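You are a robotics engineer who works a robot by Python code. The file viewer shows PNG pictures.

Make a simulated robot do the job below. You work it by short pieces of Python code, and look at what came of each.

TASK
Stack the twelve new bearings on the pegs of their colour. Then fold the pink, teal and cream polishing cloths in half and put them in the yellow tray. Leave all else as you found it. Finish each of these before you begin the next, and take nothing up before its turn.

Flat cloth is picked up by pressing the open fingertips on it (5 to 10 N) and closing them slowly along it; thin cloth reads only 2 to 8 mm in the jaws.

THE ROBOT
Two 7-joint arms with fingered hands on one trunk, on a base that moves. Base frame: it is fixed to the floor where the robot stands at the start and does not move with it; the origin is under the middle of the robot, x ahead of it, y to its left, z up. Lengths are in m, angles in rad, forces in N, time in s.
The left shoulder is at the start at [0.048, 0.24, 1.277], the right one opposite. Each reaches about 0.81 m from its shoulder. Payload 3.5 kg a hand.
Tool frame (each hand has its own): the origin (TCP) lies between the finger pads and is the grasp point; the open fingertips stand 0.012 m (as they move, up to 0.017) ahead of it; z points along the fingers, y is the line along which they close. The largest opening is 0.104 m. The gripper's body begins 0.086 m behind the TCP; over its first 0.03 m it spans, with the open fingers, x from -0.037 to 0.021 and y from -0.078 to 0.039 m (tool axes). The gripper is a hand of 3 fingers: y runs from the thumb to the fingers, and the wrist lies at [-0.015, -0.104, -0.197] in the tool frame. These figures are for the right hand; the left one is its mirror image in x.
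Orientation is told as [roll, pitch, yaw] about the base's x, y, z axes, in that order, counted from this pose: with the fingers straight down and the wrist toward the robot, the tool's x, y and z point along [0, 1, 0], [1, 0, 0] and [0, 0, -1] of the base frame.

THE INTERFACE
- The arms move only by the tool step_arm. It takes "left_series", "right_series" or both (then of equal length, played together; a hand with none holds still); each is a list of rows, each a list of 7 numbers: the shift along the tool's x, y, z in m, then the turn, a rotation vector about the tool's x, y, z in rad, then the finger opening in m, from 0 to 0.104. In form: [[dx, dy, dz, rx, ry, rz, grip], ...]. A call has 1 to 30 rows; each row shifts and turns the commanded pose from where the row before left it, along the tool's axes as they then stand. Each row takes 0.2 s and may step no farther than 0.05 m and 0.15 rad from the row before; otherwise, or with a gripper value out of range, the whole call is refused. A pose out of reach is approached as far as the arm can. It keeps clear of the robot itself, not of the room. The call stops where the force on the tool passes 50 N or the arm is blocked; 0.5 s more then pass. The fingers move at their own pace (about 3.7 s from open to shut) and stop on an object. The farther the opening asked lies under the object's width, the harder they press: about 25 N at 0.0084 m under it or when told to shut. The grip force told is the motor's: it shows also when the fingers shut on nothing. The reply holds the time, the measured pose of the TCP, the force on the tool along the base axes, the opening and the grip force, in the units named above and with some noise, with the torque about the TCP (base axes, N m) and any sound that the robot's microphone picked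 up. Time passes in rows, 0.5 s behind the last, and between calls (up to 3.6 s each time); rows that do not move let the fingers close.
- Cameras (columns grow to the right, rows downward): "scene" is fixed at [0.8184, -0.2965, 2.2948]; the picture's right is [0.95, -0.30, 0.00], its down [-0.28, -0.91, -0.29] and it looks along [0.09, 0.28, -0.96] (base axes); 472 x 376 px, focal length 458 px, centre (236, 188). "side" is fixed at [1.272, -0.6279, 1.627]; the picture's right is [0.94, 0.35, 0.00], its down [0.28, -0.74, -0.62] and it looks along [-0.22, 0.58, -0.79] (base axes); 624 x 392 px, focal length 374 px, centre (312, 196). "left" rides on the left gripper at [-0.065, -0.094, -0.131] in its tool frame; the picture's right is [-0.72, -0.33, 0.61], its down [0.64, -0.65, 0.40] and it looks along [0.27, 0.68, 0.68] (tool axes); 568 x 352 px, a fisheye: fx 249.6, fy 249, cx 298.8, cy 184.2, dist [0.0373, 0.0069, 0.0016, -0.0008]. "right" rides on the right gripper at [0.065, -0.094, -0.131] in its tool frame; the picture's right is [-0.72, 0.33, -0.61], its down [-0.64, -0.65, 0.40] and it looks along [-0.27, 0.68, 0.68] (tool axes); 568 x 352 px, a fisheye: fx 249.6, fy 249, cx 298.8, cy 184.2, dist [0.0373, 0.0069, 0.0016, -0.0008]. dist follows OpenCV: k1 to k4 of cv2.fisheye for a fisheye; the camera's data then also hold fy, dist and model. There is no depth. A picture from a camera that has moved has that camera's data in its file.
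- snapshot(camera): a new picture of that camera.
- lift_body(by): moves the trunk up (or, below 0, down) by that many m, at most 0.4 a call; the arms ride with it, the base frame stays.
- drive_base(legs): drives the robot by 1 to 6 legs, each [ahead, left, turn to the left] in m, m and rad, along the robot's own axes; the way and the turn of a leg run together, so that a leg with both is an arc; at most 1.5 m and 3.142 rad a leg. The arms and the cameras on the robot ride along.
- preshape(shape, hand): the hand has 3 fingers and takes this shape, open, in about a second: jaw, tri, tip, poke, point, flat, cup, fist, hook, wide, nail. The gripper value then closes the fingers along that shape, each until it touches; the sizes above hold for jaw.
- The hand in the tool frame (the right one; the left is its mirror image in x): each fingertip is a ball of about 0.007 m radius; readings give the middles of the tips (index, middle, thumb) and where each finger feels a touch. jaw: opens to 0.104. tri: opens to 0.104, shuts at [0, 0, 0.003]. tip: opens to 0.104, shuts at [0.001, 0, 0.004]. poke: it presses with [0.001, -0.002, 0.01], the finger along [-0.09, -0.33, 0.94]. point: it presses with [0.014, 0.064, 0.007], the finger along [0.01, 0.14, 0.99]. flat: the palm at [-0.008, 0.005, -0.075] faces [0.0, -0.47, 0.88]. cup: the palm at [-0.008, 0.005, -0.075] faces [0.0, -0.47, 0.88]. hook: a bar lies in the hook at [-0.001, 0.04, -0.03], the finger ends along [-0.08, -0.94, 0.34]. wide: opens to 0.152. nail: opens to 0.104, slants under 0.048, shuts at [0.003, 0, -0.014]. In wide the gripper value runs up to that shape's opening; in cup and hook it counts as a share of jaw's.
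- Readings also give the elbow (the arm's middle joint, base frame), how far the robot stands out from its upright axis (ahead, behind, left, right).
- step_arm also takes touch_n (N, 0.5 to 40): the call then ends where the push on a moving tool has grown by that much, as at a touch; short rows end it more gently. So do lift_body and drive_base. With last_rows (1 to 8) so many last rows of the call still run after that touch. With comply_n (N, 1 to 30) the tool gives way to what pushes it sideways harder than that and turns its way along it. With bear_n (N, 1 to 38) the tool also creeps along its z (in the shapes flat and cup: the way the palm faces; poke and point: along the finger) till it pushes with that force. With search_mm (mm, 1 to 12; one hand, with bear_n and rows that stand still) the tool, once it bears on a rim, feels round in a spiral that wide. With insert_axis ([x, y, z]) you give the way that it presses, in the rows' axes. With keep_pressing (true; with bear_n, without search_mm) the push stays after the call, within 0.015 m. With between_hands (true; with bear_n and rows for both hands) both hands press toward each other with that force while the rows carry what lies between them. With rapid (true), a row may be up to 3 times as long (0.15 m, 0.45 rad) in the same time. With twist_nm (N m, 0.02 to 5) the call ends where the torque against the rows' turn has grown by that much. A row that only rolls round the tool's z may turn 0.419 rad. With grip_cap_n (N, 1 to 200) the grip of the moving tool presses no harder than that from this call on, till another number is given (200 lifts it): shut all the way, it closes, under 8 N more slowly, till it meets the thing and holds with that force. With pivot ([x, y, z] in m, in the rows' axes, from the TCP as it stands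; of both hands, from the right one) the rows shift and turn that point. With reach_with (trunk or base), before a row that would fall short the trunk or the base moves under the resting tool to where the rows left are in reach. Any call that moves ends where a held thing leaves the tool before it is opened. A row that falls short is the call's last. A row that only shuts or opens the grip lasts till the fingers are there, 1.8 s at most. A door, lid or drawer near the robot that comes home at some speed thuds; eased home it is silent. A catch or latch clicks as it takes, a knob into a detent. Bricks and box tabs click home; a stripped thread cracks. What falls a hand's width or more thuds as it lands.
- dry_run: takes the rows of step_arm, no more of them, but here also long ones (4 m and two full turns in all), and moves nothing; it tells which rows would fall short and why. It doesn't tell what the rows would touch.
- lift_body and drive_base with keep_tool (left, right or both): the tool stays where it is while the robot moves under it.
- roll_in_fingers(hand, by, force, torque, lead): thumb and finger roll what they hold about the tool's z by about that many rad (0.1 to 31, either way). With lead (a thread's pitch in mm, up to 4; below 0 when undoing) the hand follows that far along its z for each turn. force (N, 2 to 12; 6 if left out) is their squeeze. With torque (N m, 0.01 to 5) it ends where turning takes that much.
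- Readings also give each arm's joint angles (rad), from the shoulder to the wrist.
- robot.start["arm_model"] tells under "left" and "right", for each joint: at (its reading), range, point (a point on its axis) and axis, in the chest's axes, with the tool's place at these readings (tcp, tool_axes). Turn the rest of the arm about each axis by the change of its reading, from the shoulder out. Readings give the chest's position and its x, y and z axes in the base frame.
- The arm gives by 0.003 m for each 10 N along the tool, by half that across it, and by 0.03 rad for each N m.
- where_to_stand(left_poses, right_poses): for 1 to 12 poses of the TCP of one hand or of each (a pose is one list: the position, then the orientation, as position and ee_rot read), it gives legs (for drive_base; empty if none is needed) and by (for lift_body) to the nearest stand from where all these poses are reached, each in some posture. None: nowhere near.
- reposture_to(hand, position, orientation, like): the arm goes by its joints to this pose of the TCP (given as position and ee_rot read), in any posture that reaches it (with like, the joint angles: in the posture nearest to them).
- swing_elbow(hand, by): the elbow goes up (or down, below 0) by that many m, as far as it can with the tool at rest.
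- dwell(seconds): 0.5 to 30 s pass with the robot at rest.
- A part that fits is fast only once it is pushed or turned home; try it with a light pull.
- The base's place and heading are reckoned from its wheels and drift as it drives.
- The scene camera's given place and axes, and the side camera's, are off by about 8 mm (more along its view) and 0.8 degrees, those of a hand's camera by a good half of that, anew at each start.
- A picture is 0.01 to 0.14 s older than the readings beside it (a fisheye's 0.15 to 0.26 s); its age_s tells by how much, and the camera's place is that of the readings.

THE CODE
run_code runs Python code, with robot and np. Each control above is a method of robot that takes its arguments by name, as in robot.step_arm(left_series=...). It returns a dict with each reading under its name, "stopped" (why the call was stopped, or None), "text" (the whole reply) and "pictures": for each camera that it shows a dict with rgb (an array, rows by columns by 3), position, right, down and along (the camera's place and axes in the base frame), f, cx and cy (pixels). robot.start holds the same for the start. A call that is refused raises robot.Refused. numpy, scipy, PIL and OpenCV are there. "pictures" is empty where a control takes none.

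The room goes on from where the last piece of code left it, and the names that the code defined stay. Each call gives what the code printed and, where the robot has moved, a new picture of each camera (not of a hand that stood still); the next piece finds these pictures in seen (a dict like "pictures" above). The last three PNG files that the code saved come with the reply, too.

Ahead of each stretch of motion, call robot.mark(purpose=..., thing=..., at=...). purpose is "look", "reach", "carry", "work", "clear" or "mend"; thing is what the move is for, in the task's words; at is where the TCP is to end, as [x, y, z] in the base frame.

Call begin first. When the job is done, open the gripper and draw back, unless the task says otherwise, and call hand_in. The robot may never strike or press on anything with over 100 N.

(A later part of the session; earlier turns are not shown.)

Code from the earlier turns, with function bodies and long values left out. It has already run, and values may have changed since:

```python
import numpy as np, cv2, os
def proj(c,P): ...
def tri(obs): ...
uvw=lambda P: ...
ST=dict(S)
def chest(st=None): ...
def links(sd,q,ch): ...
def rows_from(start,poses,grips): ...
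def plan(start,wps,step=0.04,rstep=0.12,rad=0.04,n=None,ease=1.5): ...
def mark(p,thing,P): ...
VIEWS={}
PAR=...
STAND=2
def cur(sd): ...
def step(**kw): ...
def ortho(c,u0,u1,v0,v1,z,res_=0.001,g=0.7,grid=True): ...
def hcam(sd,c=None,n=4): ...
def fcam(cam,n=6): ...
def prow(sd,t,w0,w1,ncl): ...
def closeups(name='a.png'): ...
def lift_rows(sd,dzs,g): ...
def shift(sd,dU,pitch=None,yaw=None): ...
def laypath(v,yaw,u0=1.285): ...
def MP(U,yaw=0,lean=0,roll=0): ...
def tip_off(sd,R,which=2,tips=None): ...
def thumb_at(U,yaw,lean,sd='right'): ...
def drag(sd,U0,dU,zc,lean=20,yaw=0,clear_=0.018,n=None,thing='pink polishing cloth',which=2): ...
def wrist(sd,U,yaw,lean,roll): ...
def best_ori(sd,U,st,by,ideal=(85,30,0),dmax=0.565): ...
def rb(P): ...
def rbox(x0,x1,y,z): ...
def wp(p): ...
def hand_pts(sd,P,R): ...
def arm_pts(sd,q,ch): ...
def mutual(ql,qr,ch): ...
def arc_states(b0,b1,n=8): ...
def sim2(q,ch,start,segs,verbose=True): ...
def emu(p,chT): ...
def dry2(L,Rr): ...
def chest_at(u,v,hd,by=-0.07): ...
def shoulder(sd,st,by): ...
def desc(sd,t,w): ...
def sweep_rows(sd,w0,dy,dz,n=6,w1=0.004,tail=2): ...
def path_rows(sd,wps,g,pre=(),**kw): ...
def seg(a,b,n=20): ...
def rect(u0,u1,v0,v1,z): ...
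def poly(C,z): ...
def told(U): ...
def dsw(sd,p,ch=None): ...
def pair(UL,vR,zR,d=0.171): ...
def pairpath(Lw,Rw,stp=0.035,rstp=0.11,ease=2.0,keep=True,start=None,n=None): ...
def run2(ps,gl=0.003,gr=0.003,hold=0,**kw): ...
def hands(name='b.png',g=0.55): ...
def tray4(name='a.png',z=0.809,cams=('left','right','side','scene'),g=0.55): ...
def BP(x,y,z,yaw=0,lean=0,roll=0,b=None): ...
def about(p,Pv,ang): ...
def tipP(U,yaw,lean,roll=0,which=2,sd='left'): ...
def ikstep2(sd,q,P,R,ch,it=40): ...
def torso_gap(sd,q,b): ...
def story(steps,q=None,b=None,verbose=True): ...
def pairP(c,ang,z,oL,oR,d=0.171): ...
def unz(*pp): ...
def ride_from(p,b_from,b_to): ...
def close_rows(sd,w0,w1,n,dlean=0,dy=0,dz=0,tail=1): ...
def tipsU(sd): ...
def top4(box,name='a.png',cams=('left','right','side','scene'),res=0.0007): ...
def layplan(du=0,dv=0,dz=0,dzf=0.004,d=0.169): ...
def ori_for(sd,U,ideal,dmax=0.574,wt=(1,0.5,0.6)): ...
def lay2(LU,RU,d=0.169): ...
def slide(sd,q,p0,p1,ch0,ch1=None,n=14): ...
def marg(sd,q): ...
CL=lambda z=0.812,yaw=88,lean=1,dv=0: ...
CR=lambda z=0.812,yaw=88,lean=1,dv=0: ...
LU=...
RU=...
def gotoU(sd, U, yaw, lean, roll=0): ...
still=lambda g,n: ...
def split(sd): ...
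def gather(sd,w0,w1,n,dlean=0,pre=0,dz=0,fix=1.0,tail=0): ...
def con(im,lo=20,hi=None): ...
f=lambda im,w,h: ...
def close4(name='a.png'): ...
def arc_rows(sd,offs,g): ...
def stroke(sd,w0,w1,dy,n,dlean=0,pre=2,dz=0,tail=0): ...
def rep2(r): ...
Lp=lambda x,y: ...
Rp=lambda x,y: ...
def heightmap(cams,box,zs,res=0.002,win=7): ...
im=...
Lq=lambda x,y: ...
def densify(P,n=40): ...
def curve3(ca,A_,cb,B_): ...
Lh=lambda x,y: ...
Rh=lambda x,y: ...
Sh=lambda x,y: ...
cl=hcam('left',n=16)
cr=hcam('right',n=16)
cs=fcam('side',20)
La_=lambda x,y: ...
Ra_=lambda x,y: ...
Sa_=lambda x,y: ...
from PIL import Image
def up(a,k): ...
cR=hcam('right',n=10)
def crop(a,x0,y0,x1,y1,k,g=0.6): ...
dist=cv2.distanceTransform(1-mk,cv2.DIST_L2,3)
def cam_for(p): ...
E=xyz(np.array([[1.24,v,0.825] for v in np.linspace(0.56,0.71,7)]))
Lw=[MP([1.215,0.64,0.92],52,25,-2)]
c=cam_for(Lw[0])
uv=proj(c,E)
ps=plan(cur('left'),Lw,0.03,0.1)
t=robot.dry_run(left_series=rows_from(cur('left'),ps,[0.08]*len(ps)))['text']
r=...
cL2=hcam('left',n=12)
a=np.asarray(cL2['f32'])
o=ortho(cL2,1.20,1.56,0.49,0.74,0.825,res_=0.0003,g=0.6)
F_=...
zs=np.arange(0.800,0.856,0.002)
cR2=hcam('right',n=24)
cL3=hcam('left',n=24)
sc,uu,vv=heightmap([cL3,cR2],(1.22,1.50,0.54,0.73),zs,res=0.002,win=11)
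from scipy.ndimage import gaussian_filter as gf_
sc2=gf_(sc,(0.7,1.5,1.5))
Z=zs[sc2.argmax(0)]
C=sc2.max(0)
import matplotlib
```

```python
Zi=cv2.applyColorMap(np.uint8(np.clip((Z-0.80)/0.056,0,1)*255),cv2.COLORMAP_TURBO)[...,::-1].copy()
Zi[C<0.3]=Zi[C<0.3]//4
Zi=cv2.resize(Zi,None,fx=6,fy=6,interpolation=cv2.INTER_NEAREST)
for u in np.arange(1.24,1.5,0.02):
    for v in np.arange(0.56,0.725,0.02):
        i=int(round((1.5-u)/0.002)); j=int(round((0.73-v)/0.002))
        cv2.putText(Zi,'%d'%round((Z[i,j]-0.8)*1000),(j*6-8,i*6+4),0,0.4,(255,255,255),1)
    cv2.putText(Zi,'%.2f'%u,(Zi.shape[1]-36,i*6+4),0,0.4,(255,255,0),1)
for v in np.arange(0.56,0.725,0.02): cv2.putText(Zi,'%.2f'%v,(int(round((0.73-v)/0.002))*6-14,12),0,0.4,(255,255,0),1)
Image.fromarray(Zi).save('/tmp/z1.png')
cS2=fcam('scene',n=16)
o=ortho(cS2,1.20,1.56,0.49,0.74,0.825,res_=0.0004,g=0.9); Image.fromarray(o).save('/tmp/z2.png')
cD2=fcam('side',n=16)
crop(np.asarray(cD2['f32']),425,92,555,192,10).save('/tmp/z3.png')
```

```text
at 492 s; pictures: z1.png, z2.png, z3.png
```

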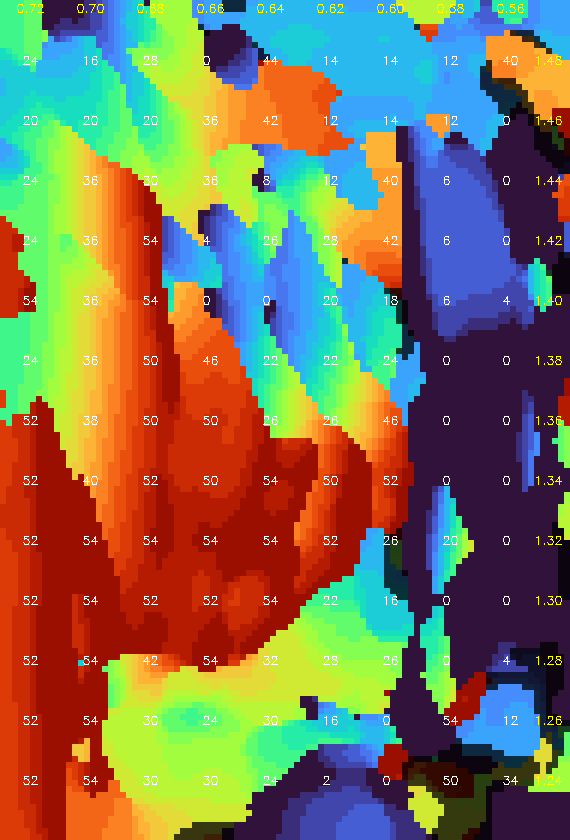

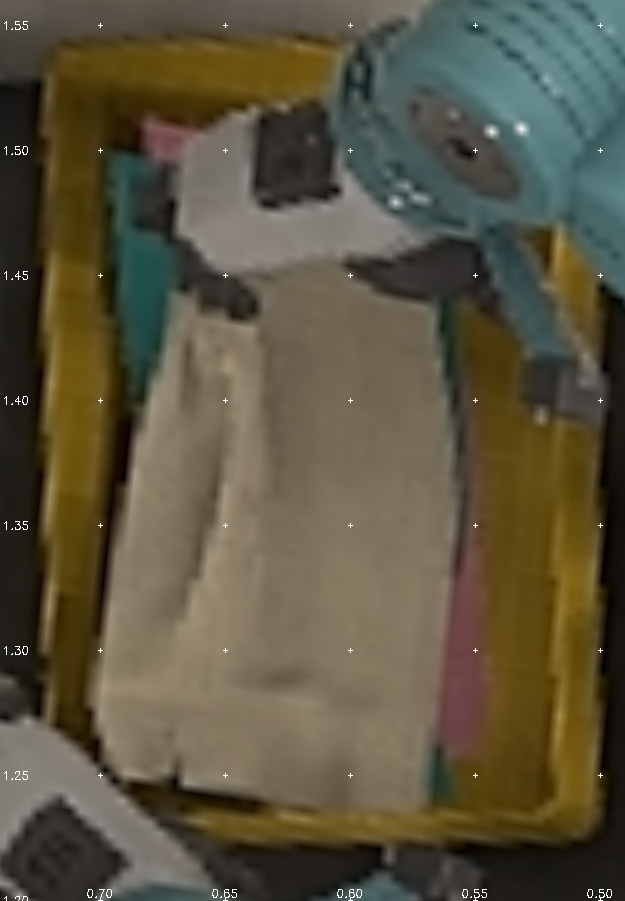

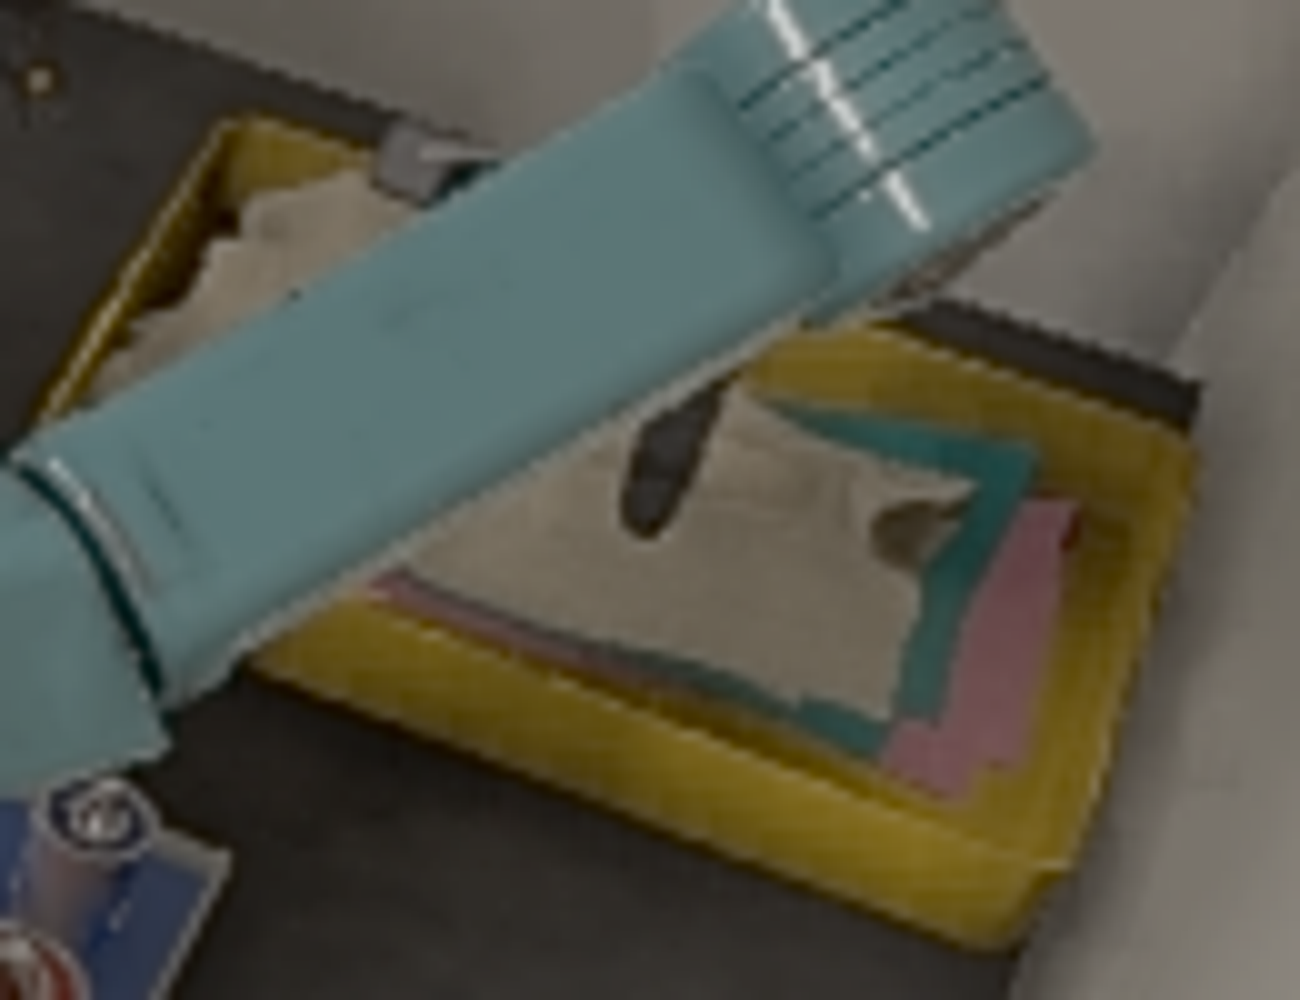

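```python
import glob,os,time
L=[]
def scan(name,o,d=0):
    if isinstance(o,dict):
        if 'rgb' in o and 'position' in o:
            L.append((name,o)); return
        if d<2:
            for k,v in o.items(): scan(name+'[%r]'%(k,),v,d+1)
    elif isinstance(o,(list,tuple)) and d<2 and len(o)<40:
        for i,v in enumerate(o): scan(name+'[%d]'%i,v,d+1)
for k,v in list(globals().items()):
    if k not in('L',): scan(k,v)
for n,o in L: print(n,np.asarray(o['rgb']).shape[:2],uvw(np.array(o['position'])).round(3))
for p in sorted(glob.glob('*.png')+glob.glob('/tmp/*.png'),key=os.path.getmtime)[-25:]: print(p,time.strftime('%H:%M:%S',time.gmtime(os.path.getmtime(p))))
print(os.getcwd())
```

```text
seen['scene'] (376, 472) [ 0.859 -0.14   2.295]
seen['right'] (352, 568) [1.31  0.419 1.053]
seen['left'] (352, 568) [1.165 0.492 1.001]
seen['side'] (392, 624) [ 1.366 -0.382  1.627]
sc0 (376, 472) [ 0.859 -0.14   2.295]
sd0 (392, 624) [ 1.366 -0.382  1.627]
L0 (352, 568) [0.255 0.287 1.085]
c (352, 568) [1.176 0.496 0.995]
C0['scene'] (376, 472) [ 0.859 -0.14   2.295]
C0['side'] (392, 624) [ 1.366 -0.382  1.627]
C0['right'] (352, 568) [0.416 0.052 1.056]
C0['left'] (352, 568) [0.255 0.287 1.085]
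CC['scene'] (376, 472) [ 0.858 -0.143  2.301]
CC['side'] (392, 624) [ 1.365 -0.379  1.639]
CC['right'] (352, 568) [0.416 0.053 1.056]
CC['left'] (352, 568) [0.258 0.287 1.081]
ST['pictures']['scene'] (376, 472) [ 0.859 -0.14   2.295]
ST['pictures']['right'] (352, 568) [0.416 0.052 1.056]
ST['pictures']['left'] (352, 568) [0.255 0.287 1.085]
ST['pictures']['side'] (392, 624) [ 1.366 -0.382  1.627]
VIEWS['L1'][0] (352, 568) [0.993 0.311 1.171]
VIEWS['R1'][0] (352, 568) [ 0.914 -0.136  1.105]
VIEWS['L2'][0] (352, 568) [1.173 0.311 1.171]
VIEWS['R2'][0] (352, 568) [ 1.094 -0.135  1.105]
VIEWS['L3'][0] (352, 568) [1.34  0.37  0.987]
VIEWS['L4'][0] (352, 568) [1.34  0.37  0.987]
VIEWS['L5'][0] (352, 568) [1.327 0.278 0.943]
VIEWS['L6'][0] (352, 568) [1.212 0.136 1.038]
VIEWS['L11'][0] (352, 568) [1.329 0.215 0.973]
VIEWS['L12'][0] (352, 568) [1.211 0.135 1.04 ]
VIEWS['L13'][0] (352, 568) [1.138 0.616 0.97 ]
VIEWS['L14'][0] (352, 568) [1.213 0.133 1.04 ]
VIEWS['L15'][0] (352, 568) [1.044 0.642 0.968]
VIEWS['L16'][0] (352, 568) [1.216 0.216 1.03 ]
VIEWS['L17'][0] (352, 568) [1.241 0.117 1.07 ]
VIEWS['L18'][0] (352, 568) [1.179 0.077 0.967]
VIEWS['L19'][0] (352, 568) [1.199 0.313 1.019]
VIEWS['L20'][0] (352, 568) [ 1.136 -0.068  0.968]
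VIEWS['L21'][0] (352, 568) [1.156 0.058 1.062]
VIEWS['L22'][0] (352, 568) [1.221 0.007 0.989]
VIEWS['L23'][0] (352, 568) [ 1.21  -0.003  0.961]
VIEWS['L24'][0] (352, 568) [1.198 0.312 1.014]
VIEWS['L25'][0] (352, 568) [ 1.16  -0.126  0.968]
VIEWS['L26'][0] (352, 568) [1.2   0.311 1.019]
VIEWS['L27'][0] (352, 568) [ 1.228 -0.116  0.968]
VIEWS['L28'][0] (352, 568) [1.197 0.313 1.018]
VIEWS['L29'][0] (352, 568) [1.125 0.035 0.969]
VIEWS['L30'][0] (352, 568) [1.216 0.216 1.028]
VIEWS['L31'][0] (352, 568) [ 1.194 -0.012  0.97 ]
VIEWS['L32'][0] (352, 568) [1.218 0.217 1.028]
VIEWS['L33'][0] (352, 568) [1.32  0.098 0.969]
VIEWS['L34'][0] (352, 568) [1.218 0.216 1.029]
VIEWS['L35'][0] (352, 568) [1.324 0.026 0.973]
VIEWS['L36'][0] (352, 568) [1.201 0.148 1.041]
VIEWS['L37'][0] (352, 568) [1.092 0.246 1.071]
VIEWS['R38'][0] (352, 568) [ 1.111 -0.022  1.067]
VIEWS['R39'][0] (352, 568) [0.963 0.227 1.006]
VIEWS['L40'][0] (352, 568) [0.965 0.289 1.006]
VIEWS['L41'][0] (352, 568) [1.143 0.357 1.149]
VIEWS['R42'][0] (352, 568) [1.204 0.306 1.113]
VIEWS['L43'][0] (352, 568) [1.201 0.446 0.996]
VIEWS['R44'][0] (352, 568) [1.291 0.475 0.93 ]
VIEWS['L45'][0] (352, 568) [1.05  0.439 0.967]
VIEWS['R46'][0] (352, 568) [1.094 0.439 0.968]
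VIEWS['L47'][0] (352, 568) [1.228 0.448 1.026]
VIEWS['R48'][0] (352, 568) [1.338 0.442 0.985]
VIEWS['L49'][0] (352, 568) [1.167 0.364 1.124]
VIEWS['R50'][0] (352, 568) [1.31  0.419 1.053]
sd1 (392, 624) [ 1.365 -0.379  1.639]
sc1 (376, 472) [ 0.858 -0.143  2.301]
BV['scene']['c'] (376, 472) [ 0.859 -0.14   2.295]
BV['side']['c'] (392, 624) [ 1.366 -0.382  1.627]
BV['right']['c'] (352, 568) [0.416 0.052 1.056]
BV['left']['c'] (352, 568) [0.255 0.287 1.085]
BV['L1']['c'] (352, 568) [0.993 0.311 1.171]
BV['R1']['c'] (352, 568) [ 0.914 -0.136  1.105]
BV['L2']['c'] (352, 568) [1.173 0.311 1.171]
BV['R2']['c'] (352, 568) [ 1.094 -0.135  1.105]
BV['L4']['c'] (352, 568) [1.34  0.37  0.987]
BV['sc3']['c'] (376, 472) [ 0.859 -0.14   2.295]
BV['sd3']['c'] (392, 624) [ 1.366 -0.382  1.627]
BV['L5']['c'] (352, 568) [1.327 0.278 0.943]
BV['L6']['c'] (352, 568) [1.212 0.136 1.038]
BV['L12']['c'] (352, 568) [1.211 0.135 1.04 ]
BV['L14']['c'] (352, 568) [1.213 0.133 1.04 ]
BV['L16']['c'] (352, 568) [1.216 0.216 1.03 ]
BV['L19']['c'] (352, 568) [1.199 0.313 1.019]
BV['L21']['c'] (352, 568) [1.156 0.058 1.062]
BV['L22']['c'] (352, 568) [1.221 0.007 0.989]
BV['L23']['c'] (352, 568) [ 1.21  -0.003  0.961]
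BV['L24']['c'] (352, 568) [1.198 0.312 1.014]
BV['L26']['c'] (352, 568) [1.2   0.311 1.019]
BV['L28']['c'] (352, 568) [1.197 0.313 1.018]
BV['L30']['c'] (352, 568) [1.216 0.216 1.028]
BV['L32']['c'] (352, 568) [1.218 0.217 1.028]
BV['L34']['c'] (352, 568) [1.218 0.216 1.029]
BV['L36']['c'] (352, 568) [1.201 0.148 1.041]
BV['L37']['c'] (352, 568) [1.092 0.246 1.071]
BV['R38']['c'] (352, 568) [ 1.111 -0.022  1.067]
BV['R39']['c'] (352, 568) [0.963 0.227 1.006]
BV['L40']['c'] (352, 568) [0.965 0.289 1.006]
BV['L41']['c'] (352, 568) [1.143 0.357 1.149]
BV['R42']['c'] (352, 568) [1.204 0.306 1.113]
BV['L43']['c'] (352, 568) [1.201 0.446 0.996]
BV['R44']['c'] (352, 568) [1.291 0.475 0.93 ]
BV['L45']['c'] (352, 568) [1.05  0.439 0.967]
BV['R46']['c'] (352, 568) [1.094 0.439 0.968]
BV['L47']['c'] (352, 568) [1.228 0.448 1.026]
BV['R48']['c'] (352, 568) [1.338 0.442 0.985]
BV['L49']['c'] (352, 568) [1.167 0.364 1.124]
BV['R50']['c'] (352, 568) [1.31  0.419 1.053]
cL2 (352, 568) [1.176 0.496 0.994]
cc (376, 472) [ 0.859 -0.142  2.294]
prev['pictures']['scene'] (376, 472) [ 0.859 -0.14   2.295]
prev['pictures']['right'] (352, 568) [0.416 0.052 1.056]
prev['pictures']['left'] (352, 568) [0.255 0.287 1.085]
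prev['pictures']['side'] (392, 624) [ 1.366 -0.382  1.627]
cl (352, 568) [1.214 0.561 0.998]
sdn (392, 624) [ 1.365 -0.378  1.633]
scn (376, 472) [ 0.859 -0.14   2.295]
cr (352, 568) [1.308 0.575 0.933]
cs (392, 624) [ 1.365 -0.378  1.633]
obs[0][0] (352, 568) [1.214 0.561 0.998]
obs[1][0] (352, 568) [1.308 0.575 0.933]
obs[2][0] (392, 624) [ 1.365 -0.378  1.633]
CREAMV['scene'] (376, 472) [ 0.859 -0.142  2.294]
CREAMV['side'] (392, 624) [ 1.365 -0.378  1.633]
cl0 (352, 568) [1.08  0.429 1.061]
pics['scene'] (376, 472) [ 0.859 -0.14   2.295]
pics['side'] (392, 624) [ 1.366 -0.382  1.627]
pics['left'] (352, 568) [1.167 0.364 1.124]
pics['right'] (352, 568) [1.31  0.419 1.053]
cR (352, 568) [1.321 0.423 1.051]
cS (376, 472) [ 0.859 -0.142  2.294]
cD (392, 624) [ 1.365 -0.378  1.633]
cL (352, 568) [1.178 0.365 1.116]
c0 (376, 472) [ 0.859 -0.142  2.294]
cR2 (352, 568) [1.321 0.423 1.05 ]
cL3 (352, 568) [1.176 0.496 0.994]
cS2 (376, 472) [ 0.859 -0.142  2.294]
cD2 (392, 624) [ 1.365 -0.378  1.633]
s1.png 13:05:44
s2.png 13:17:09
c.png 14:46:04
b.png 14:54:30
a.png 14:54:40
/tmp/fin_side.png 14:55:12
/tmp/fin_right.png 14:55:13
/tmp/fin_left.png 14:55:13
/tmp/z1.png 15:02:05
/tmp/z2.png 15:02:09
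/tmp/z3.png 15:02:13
/workdir/runs/start0
at 492 s; pictures: none, as the robot has not moved
```

```python
def g6(c,k=1.6):
    a=np.asarray(c['f32'] if 'f32' in c else c['rgb']).astype(float); return crop(a,0,0,a.shape[1],a.shape[0],k,0.55)
def mont(ims,nc):
    w=max(i.width for i in ims);h=max(i.height for i in ims); m=Image.new('RGB',(w*nc,h*((len(ims)+nc-1)//nc)))
    for i,im in enumerate(ims): m.paste(im,((i%nc)*w,(i//nc)*h))
    return m
mont([g6(VIEWS['L47'][0]),g6(VIEWS['R48'][0]),g6(cl),g6(cr)],2).save('/tmp/z1.png')
Image.open('c.png').save('/tmp/z2.png')
crop(np.asarray(cs['f32']),425,72,565,192,8).save('/tmp/z3.png')
```

```text
at 492 s; pictures: z1.png, z2.png, z3.png
```

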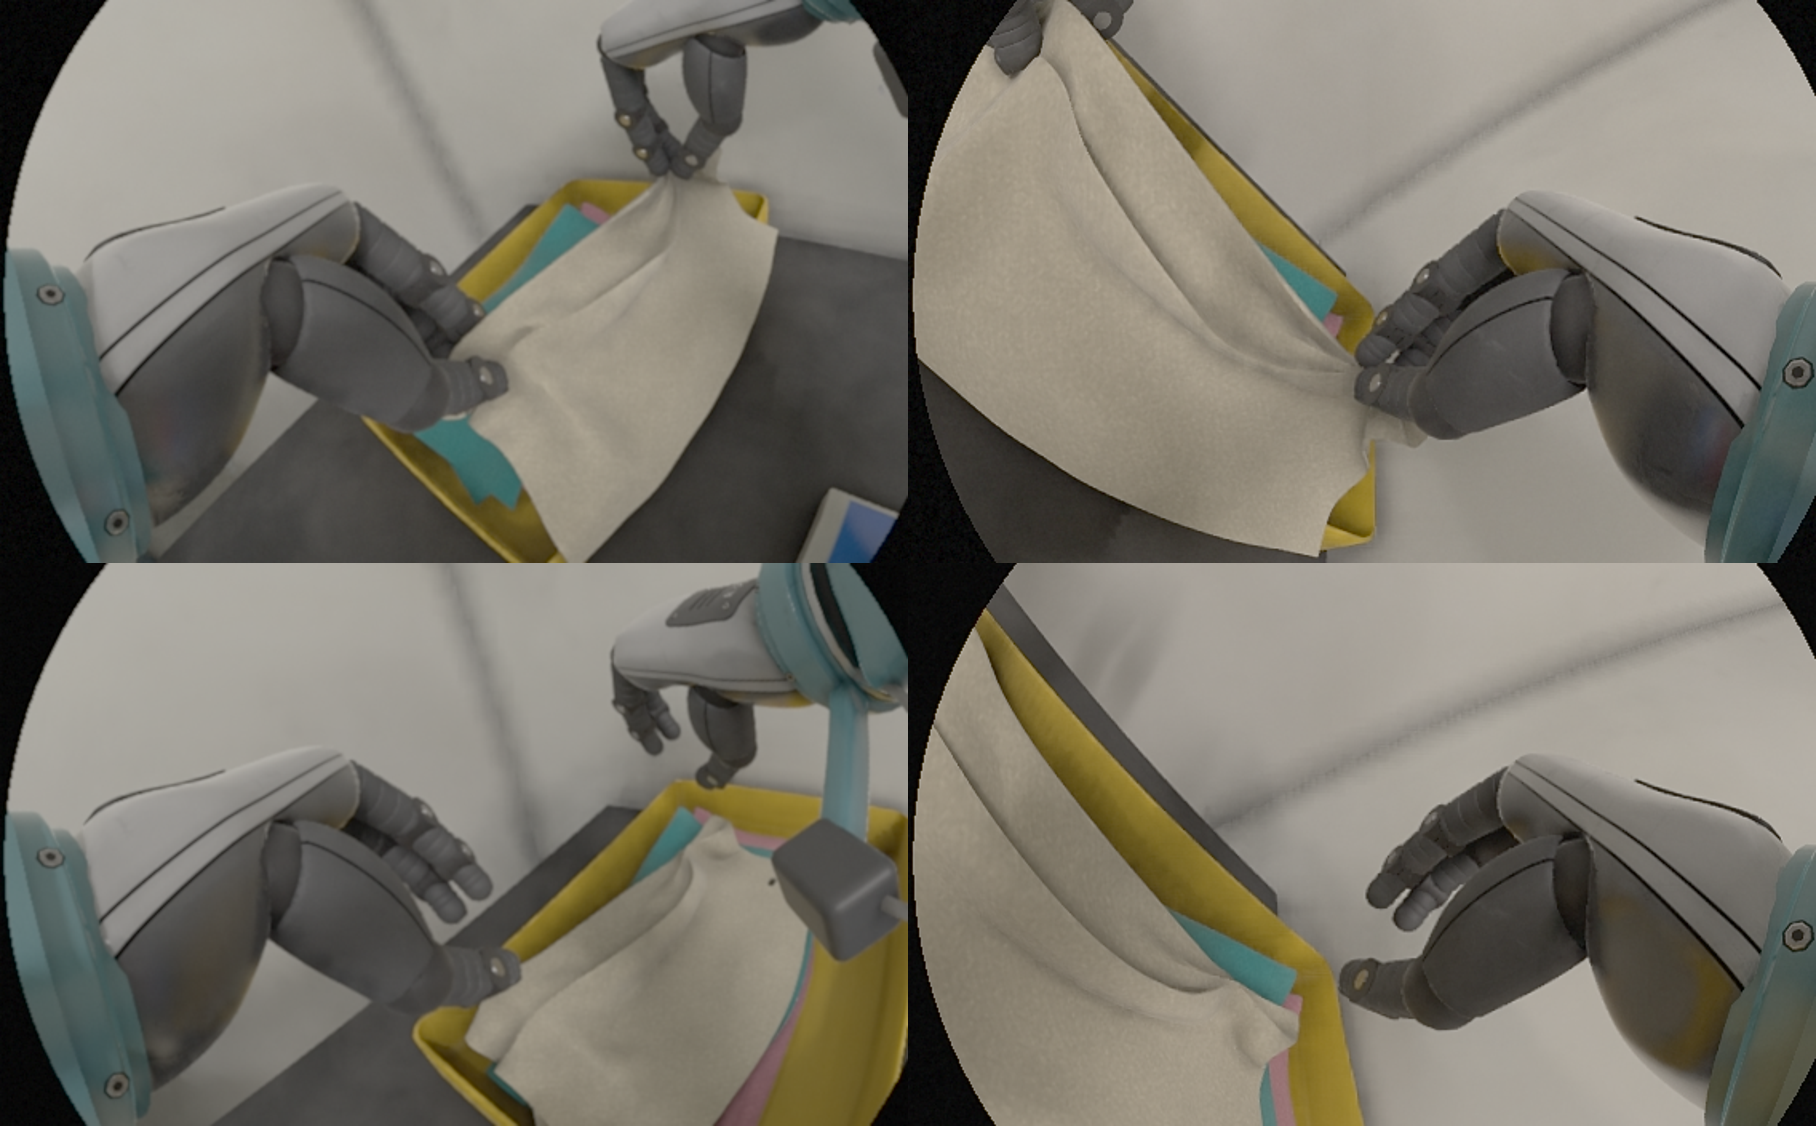

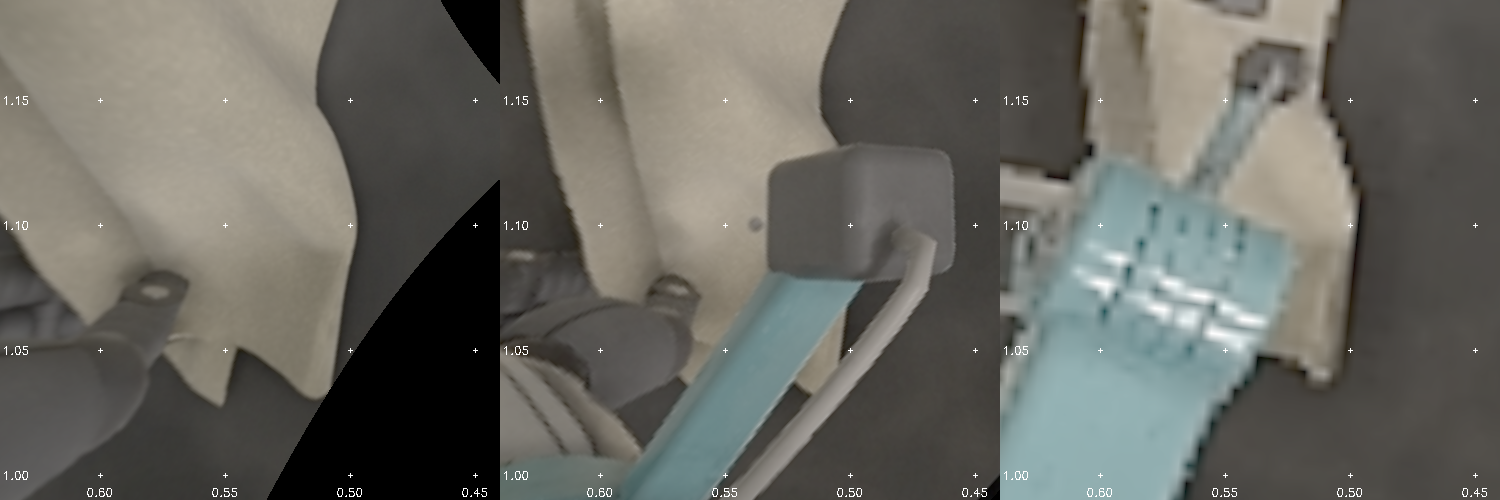

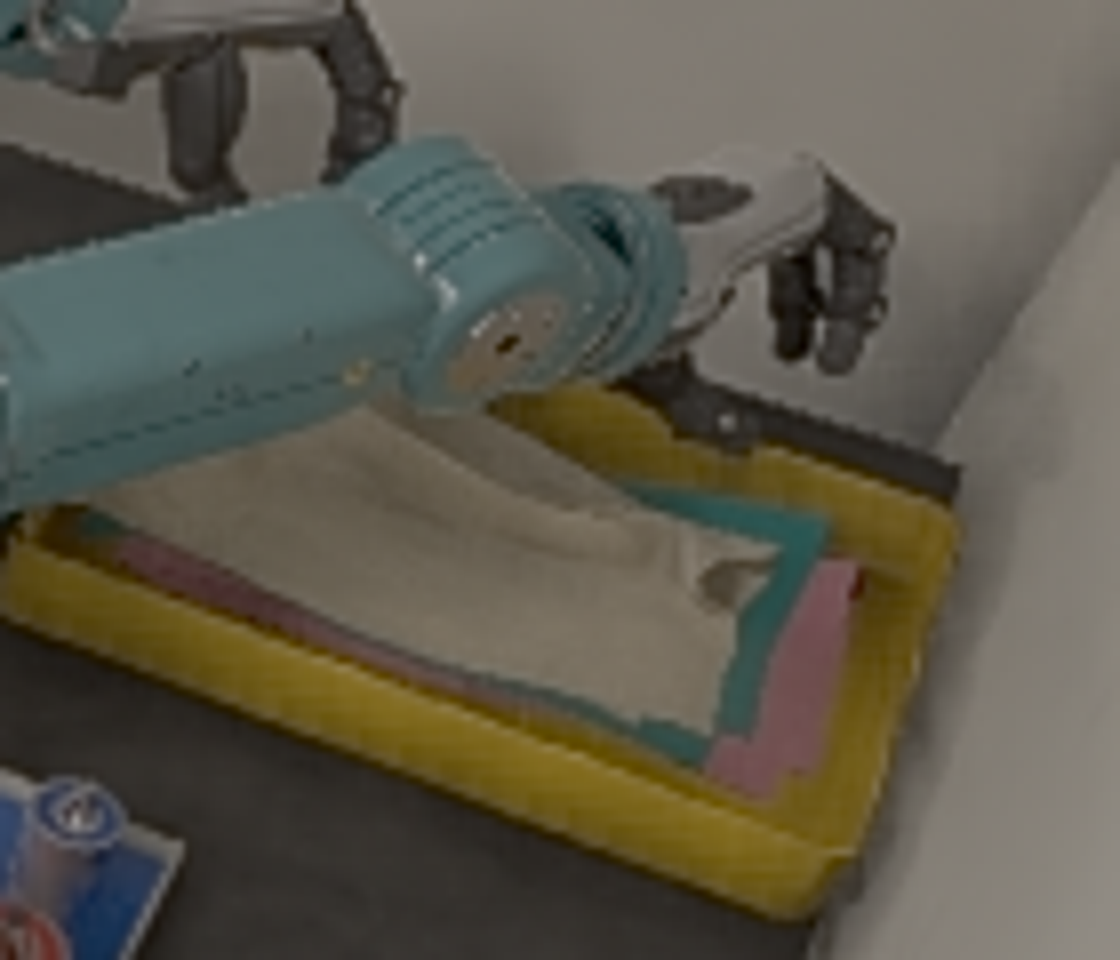

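```python
cL4=hcam('left',n=60); cR4=hcam('right',n=60)
from scipy.ndimage import gaussian_filter as gf_
def rl(a,s,it=25):
    e=a.copy()
    for i in range(it): e=e*gf_(a/np.maximum(gf_(e,(s,s,0)),1e-3),(s,s,0))
    return e
def enh(c,x0,y0,x1,y1,k,s,lo,hi):
    a=np.asarray(c['f32']).astype(float)[y0-8:y1+8,x0-8:x1+8]+1
    a=rl(a,s)[8:-8,8:-8]
    b=np.clip((a-lo)/(hi-lo),0,1)**0.8*255
    return Image.fromarray(b.astype(np.uint8)).resize(((x1-x0)*k,(y1-y0)*k),Image.BICUBIC)
print(np.asarray(cL4['f32'])[240,420],np.asarray(cR4['f32'])[140,160])
enh(cL4,340,225,480,300,11,1.0,15,140).save('/tmp/z1.png')
enh(cR4,100,95,210,175,13,0.6,15,150).save('/tmp/z2.png')
```

```text
[106.8     97.6667  78.6833] [108.15    97.25    79.2167]
at 492 s; pictures: z1.png, z2.png
```

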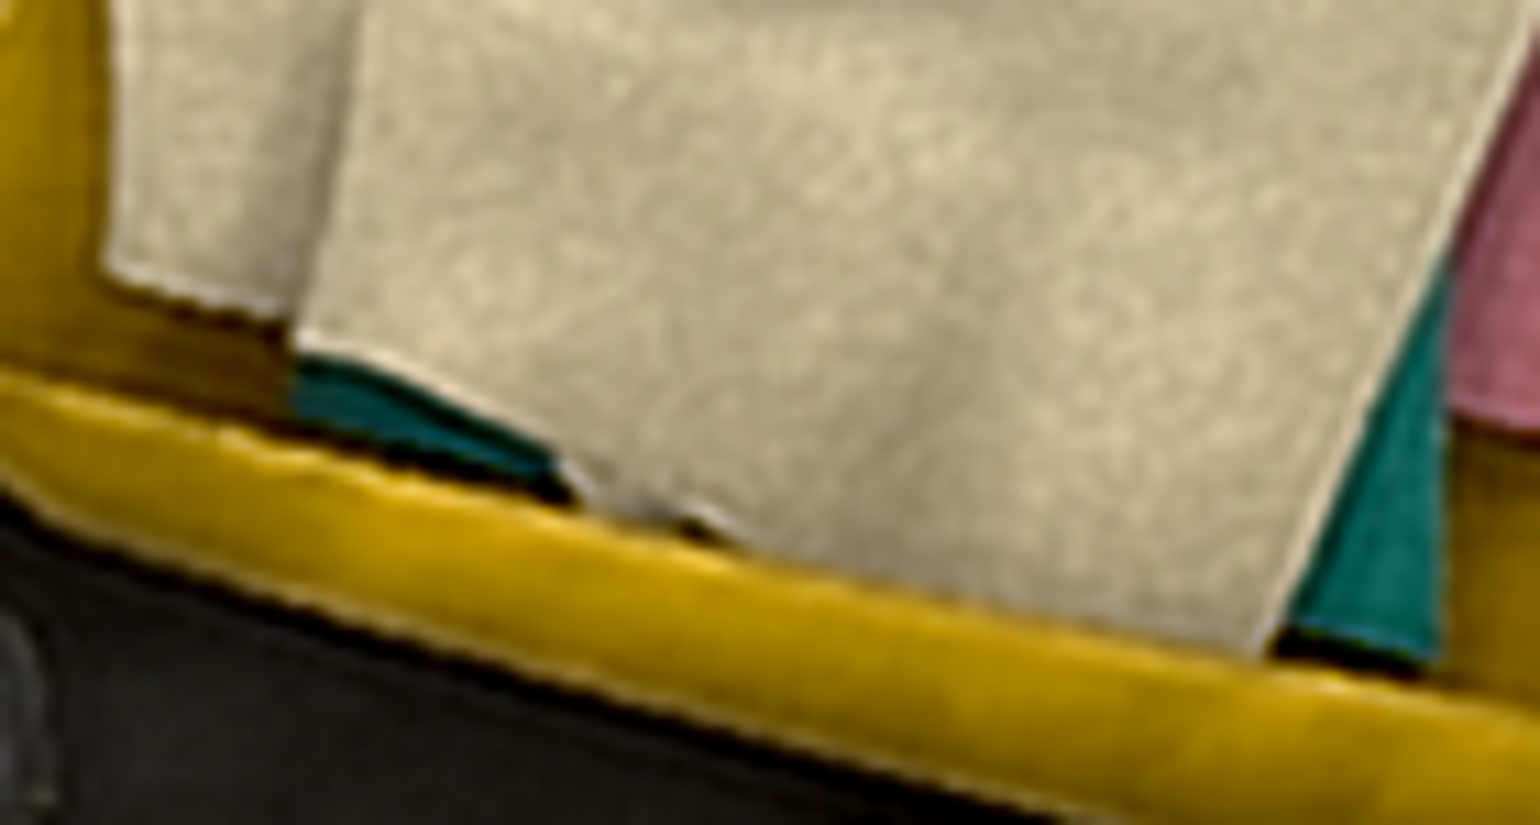

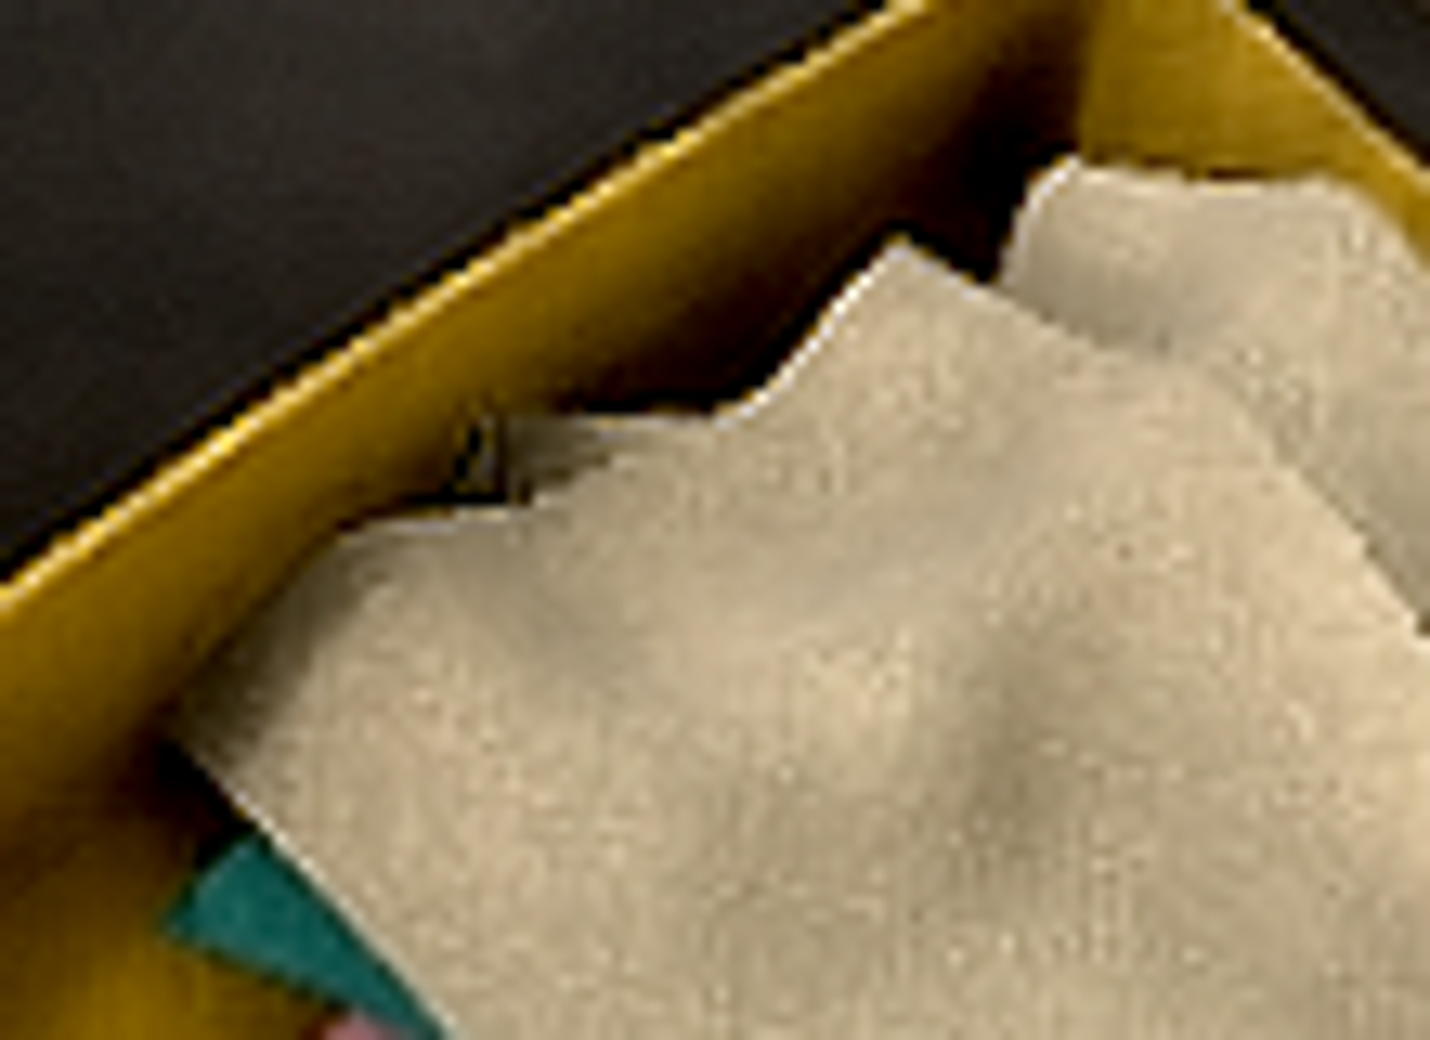

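```python
cD4=fcam('side',n=40)
def grid(im,x0,y0,k,stp=5):
    a=np.array(im)
    for x in range((x0+stp-1)//stp*stp,x0+im.width//k,stp):
        for y in range((y0+stp-1)//stp*stp,y0+im.height//k,stp):
            cv2.circle(a,((x-x0)*k,(y-y0)*k),1,(255,0,0),-1)
        if x%10==0: cv2.putText(a,str(x),((x-x0)*k-12,12),0,0.45,(255,255,255),1)
    for y in range((y0+9)//10*10,y0+im.height//k,10): cv2.putText(a,str(y),(0,(y-y0)*k+4),0,0.45,(255,255,255),1)
    return Image.fromarray(a)
A=[grid(enh(cR4,255,185,325,255,11,0.6,15,150),255,185,11),grid(enh(cL4,408,85,478,155,11,1.0,15,140),408,85,11),grid(enh(cD4,490,120,540,170,15,0.6,15,130),490,120,15),grid(enh(cr,165,235,265,335,8,0.6,15,150),165,235,8)]
mont(A,2).save('/tmp/z1.png')
for U,idl in(([1.465,0.65,0.835],[90,10,0]),([1.48,0.65,0.835],[90,10,0]),([1.48,0.55,0.97],[90,10,0])): print('R',U,ori_for('right',U,np.array(idl)))
for U,idl in(([1.28,0.655,0.838],[90,10,0]),([1.295,0.65,0.835],[90,10,0]),([1.295,0.55,0.97],[90,10,0])): print('L',U,ori_for('left',U,np.array(idl)))
for sd in('left','right'): print(sd,uvw(links(sd,np.array(ST[sd+'_joint angles']),chest())[0]))
print(STAND,PAR['s_%d'%STAND])
```

```text
R [1.465, 0.65, 0.835] (array([ 80.,  28., -34.]), 0.5916)
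R [1.48, 0.65, 0.835] (array([ 80.,  28., -35.]), 0.6003)
R [1.48, 0.55, 0.97] (array([89., 13., -4.]), 0.574)
L [1.28, 0.655, 0.838] (array([ 73.,  11., -47.]), 0.5776)
L [1.295, 0.65, 0.835] (array([ 73.,  10., -47.]), 0.5898)
L [1.295, 0.55, 0.97] (array([ 83.,  11., -24.]), 0.574)
left [0.6097 0.388  1.2044]
right [0.9894 0.0927 1.2044]
11 [ 0.0087 -0.0017 -0.0017]
at 492 s; pictures: z1.png
```

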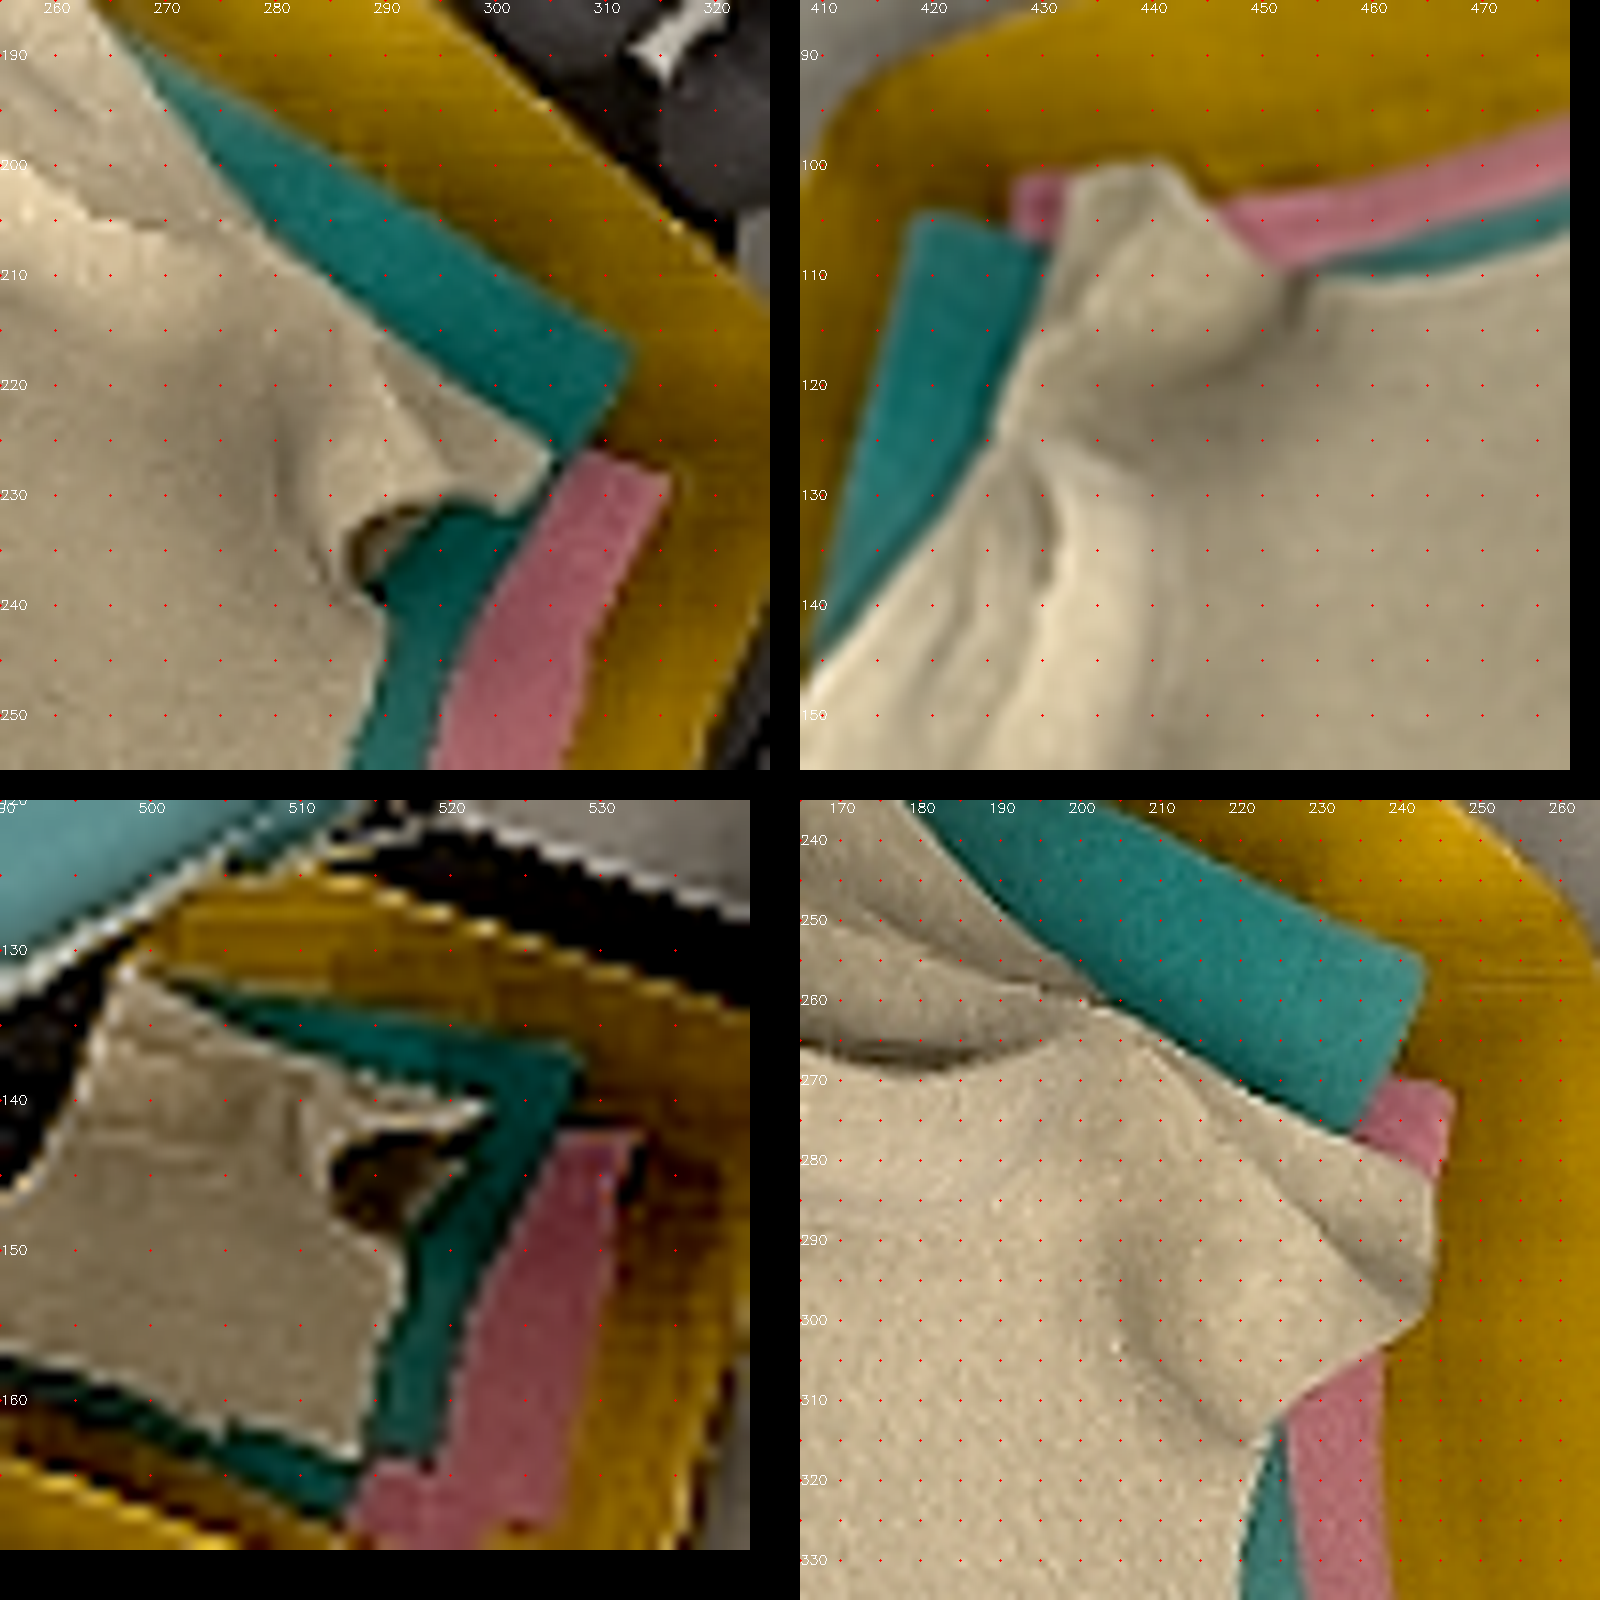

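```python
FE={'tip':[(cR4,(305,227)),(cL4,(433,101.5)),(cD4,(522.7,140.5)),(cr,(243.5,283))],
'crest end':[(cR4,(301,231.5)),(cL4,(440.5,99.5)),(cD4,(519,142.3)),(cr,(243.5,299))],
'shoulder':[(cR4,(286.5,235)),(cD4,(512,145)),(cr,(225,312)),(cL4,(451,110))],
'foot':[(cR4,(290,241)),(cD4,(517,150.5)),(cL4,(456,110.5))],
'conv':[(cR4,(277,207)),(cL4,(427,125)),(cr,(203,260))],
'teal tip':[(cR4,(312.5,217)),(cL4,(418,104)),(cD4,(528.7,137)),(cr,(243,256))],
'pink tip':[(cR4,(316,228)),(cL4,(427,101)),(cD4,(532.7,142.3)),(cr,(247,271))]}
for k,o in FE.items():
    P,e=tri([(c_,np.array(p,float)) for c_,p in o]); print(k,uvw(P).round(4),np.round(e,4))
def best(sd,U,yaws,lim=0.574):
    out=[]
    for yaw in yaws:
        b=None
        for lean in range(0,56,2):
            for roll in range(-50,11,2):
                d=dsw(sd,MP(U,yaw,lean,roll))
                if d<=lim:
                    c=np.hypot(lean,roll*0.9)
                    if b is None or c<b[0]: b=(round(c),yaw,lean,roll)
        out.append(b)
    return out
for U in([1.465,0.645,0.835],[1.455,0.65,0.835],[1.44,0.66,0.835]): print('R',U,best('right',U,(60,70,80,90)))
for U in([1.28,0.655,0.838],[1.29,0.65,0.835]): print('L',U,best('left',U,(50,60,70,80,90)))
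print(np.round(LU,3),np.round(RU,3))
```

```text
tip [1.4806 0.658  0.839 ] [0.0003 0.0019 0.0003 0.0019]
crest end [1.4727 0.6415 0.842 ] [0.0007 0.0025 0.0004 0.0024]
shoulder [1.4585 0.6297 0.832 ] [0.0006 0.0006 0.0011 0.001 ]
foot [1.478  0.6353 0.8171] [0.0032 0.0017 0.0017]
conv [1.4305 0.6579 0.8356] [0.0012 0.0006 0.0007]
teal tip [1.4934 0.69   0.8354] [0.0003 0.0027 0.0009 0.0018]
pink tip [1.5103 0.6829 0.8279] [0.001  0.002  0.0014 0.0015]
R [1.465, 0.645, 0.835] [None, None, None, None]
R [1.455, 0.65, 0.835] [None, None, None, None]
R [1.44, 0.66, 0.835] [None, None, None, None]
L [1.28, 0.655, 0.838] [None, None, None, None, None]
L [1.29, 0.65, 0.835] [None, None, None, None, None]
[[  1.1     0.51    0.945  72.      4.     -6.   ]
 [  1.272   0.478   0.945  55.      7.    -17.   ]
 [  1.276   0.492   0.908  56.      9.    -19.   ]
 [  1.282   0.553   0.879  64.     16.    -20.   ]
 [  1.284   0.606   0.867  66.     19.    -24.   ]
 [  1.283   0.64    0.861  66.     20.    -28.   ]
 [  1.283   0.634   0.841  64.     19.    -31.   ]] [[  0.495   0.945  84.      5.     -3.   ]
 [  0.455   0.945  77.     13.     -8.   ]
 [  0.474   0.91   78.     15.     -8.   ]
 [  0.545   0.885  82.     20.    -11.   ]
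 [  0.603   0.873  80.     26.    -18.   ]
 [  0.642   0.867  77.     30.    -26.   ]
 [  0.634   0.849  75.     30.    -27.   ]]
at 492 s; pictures: none, as the robot has not moved
```

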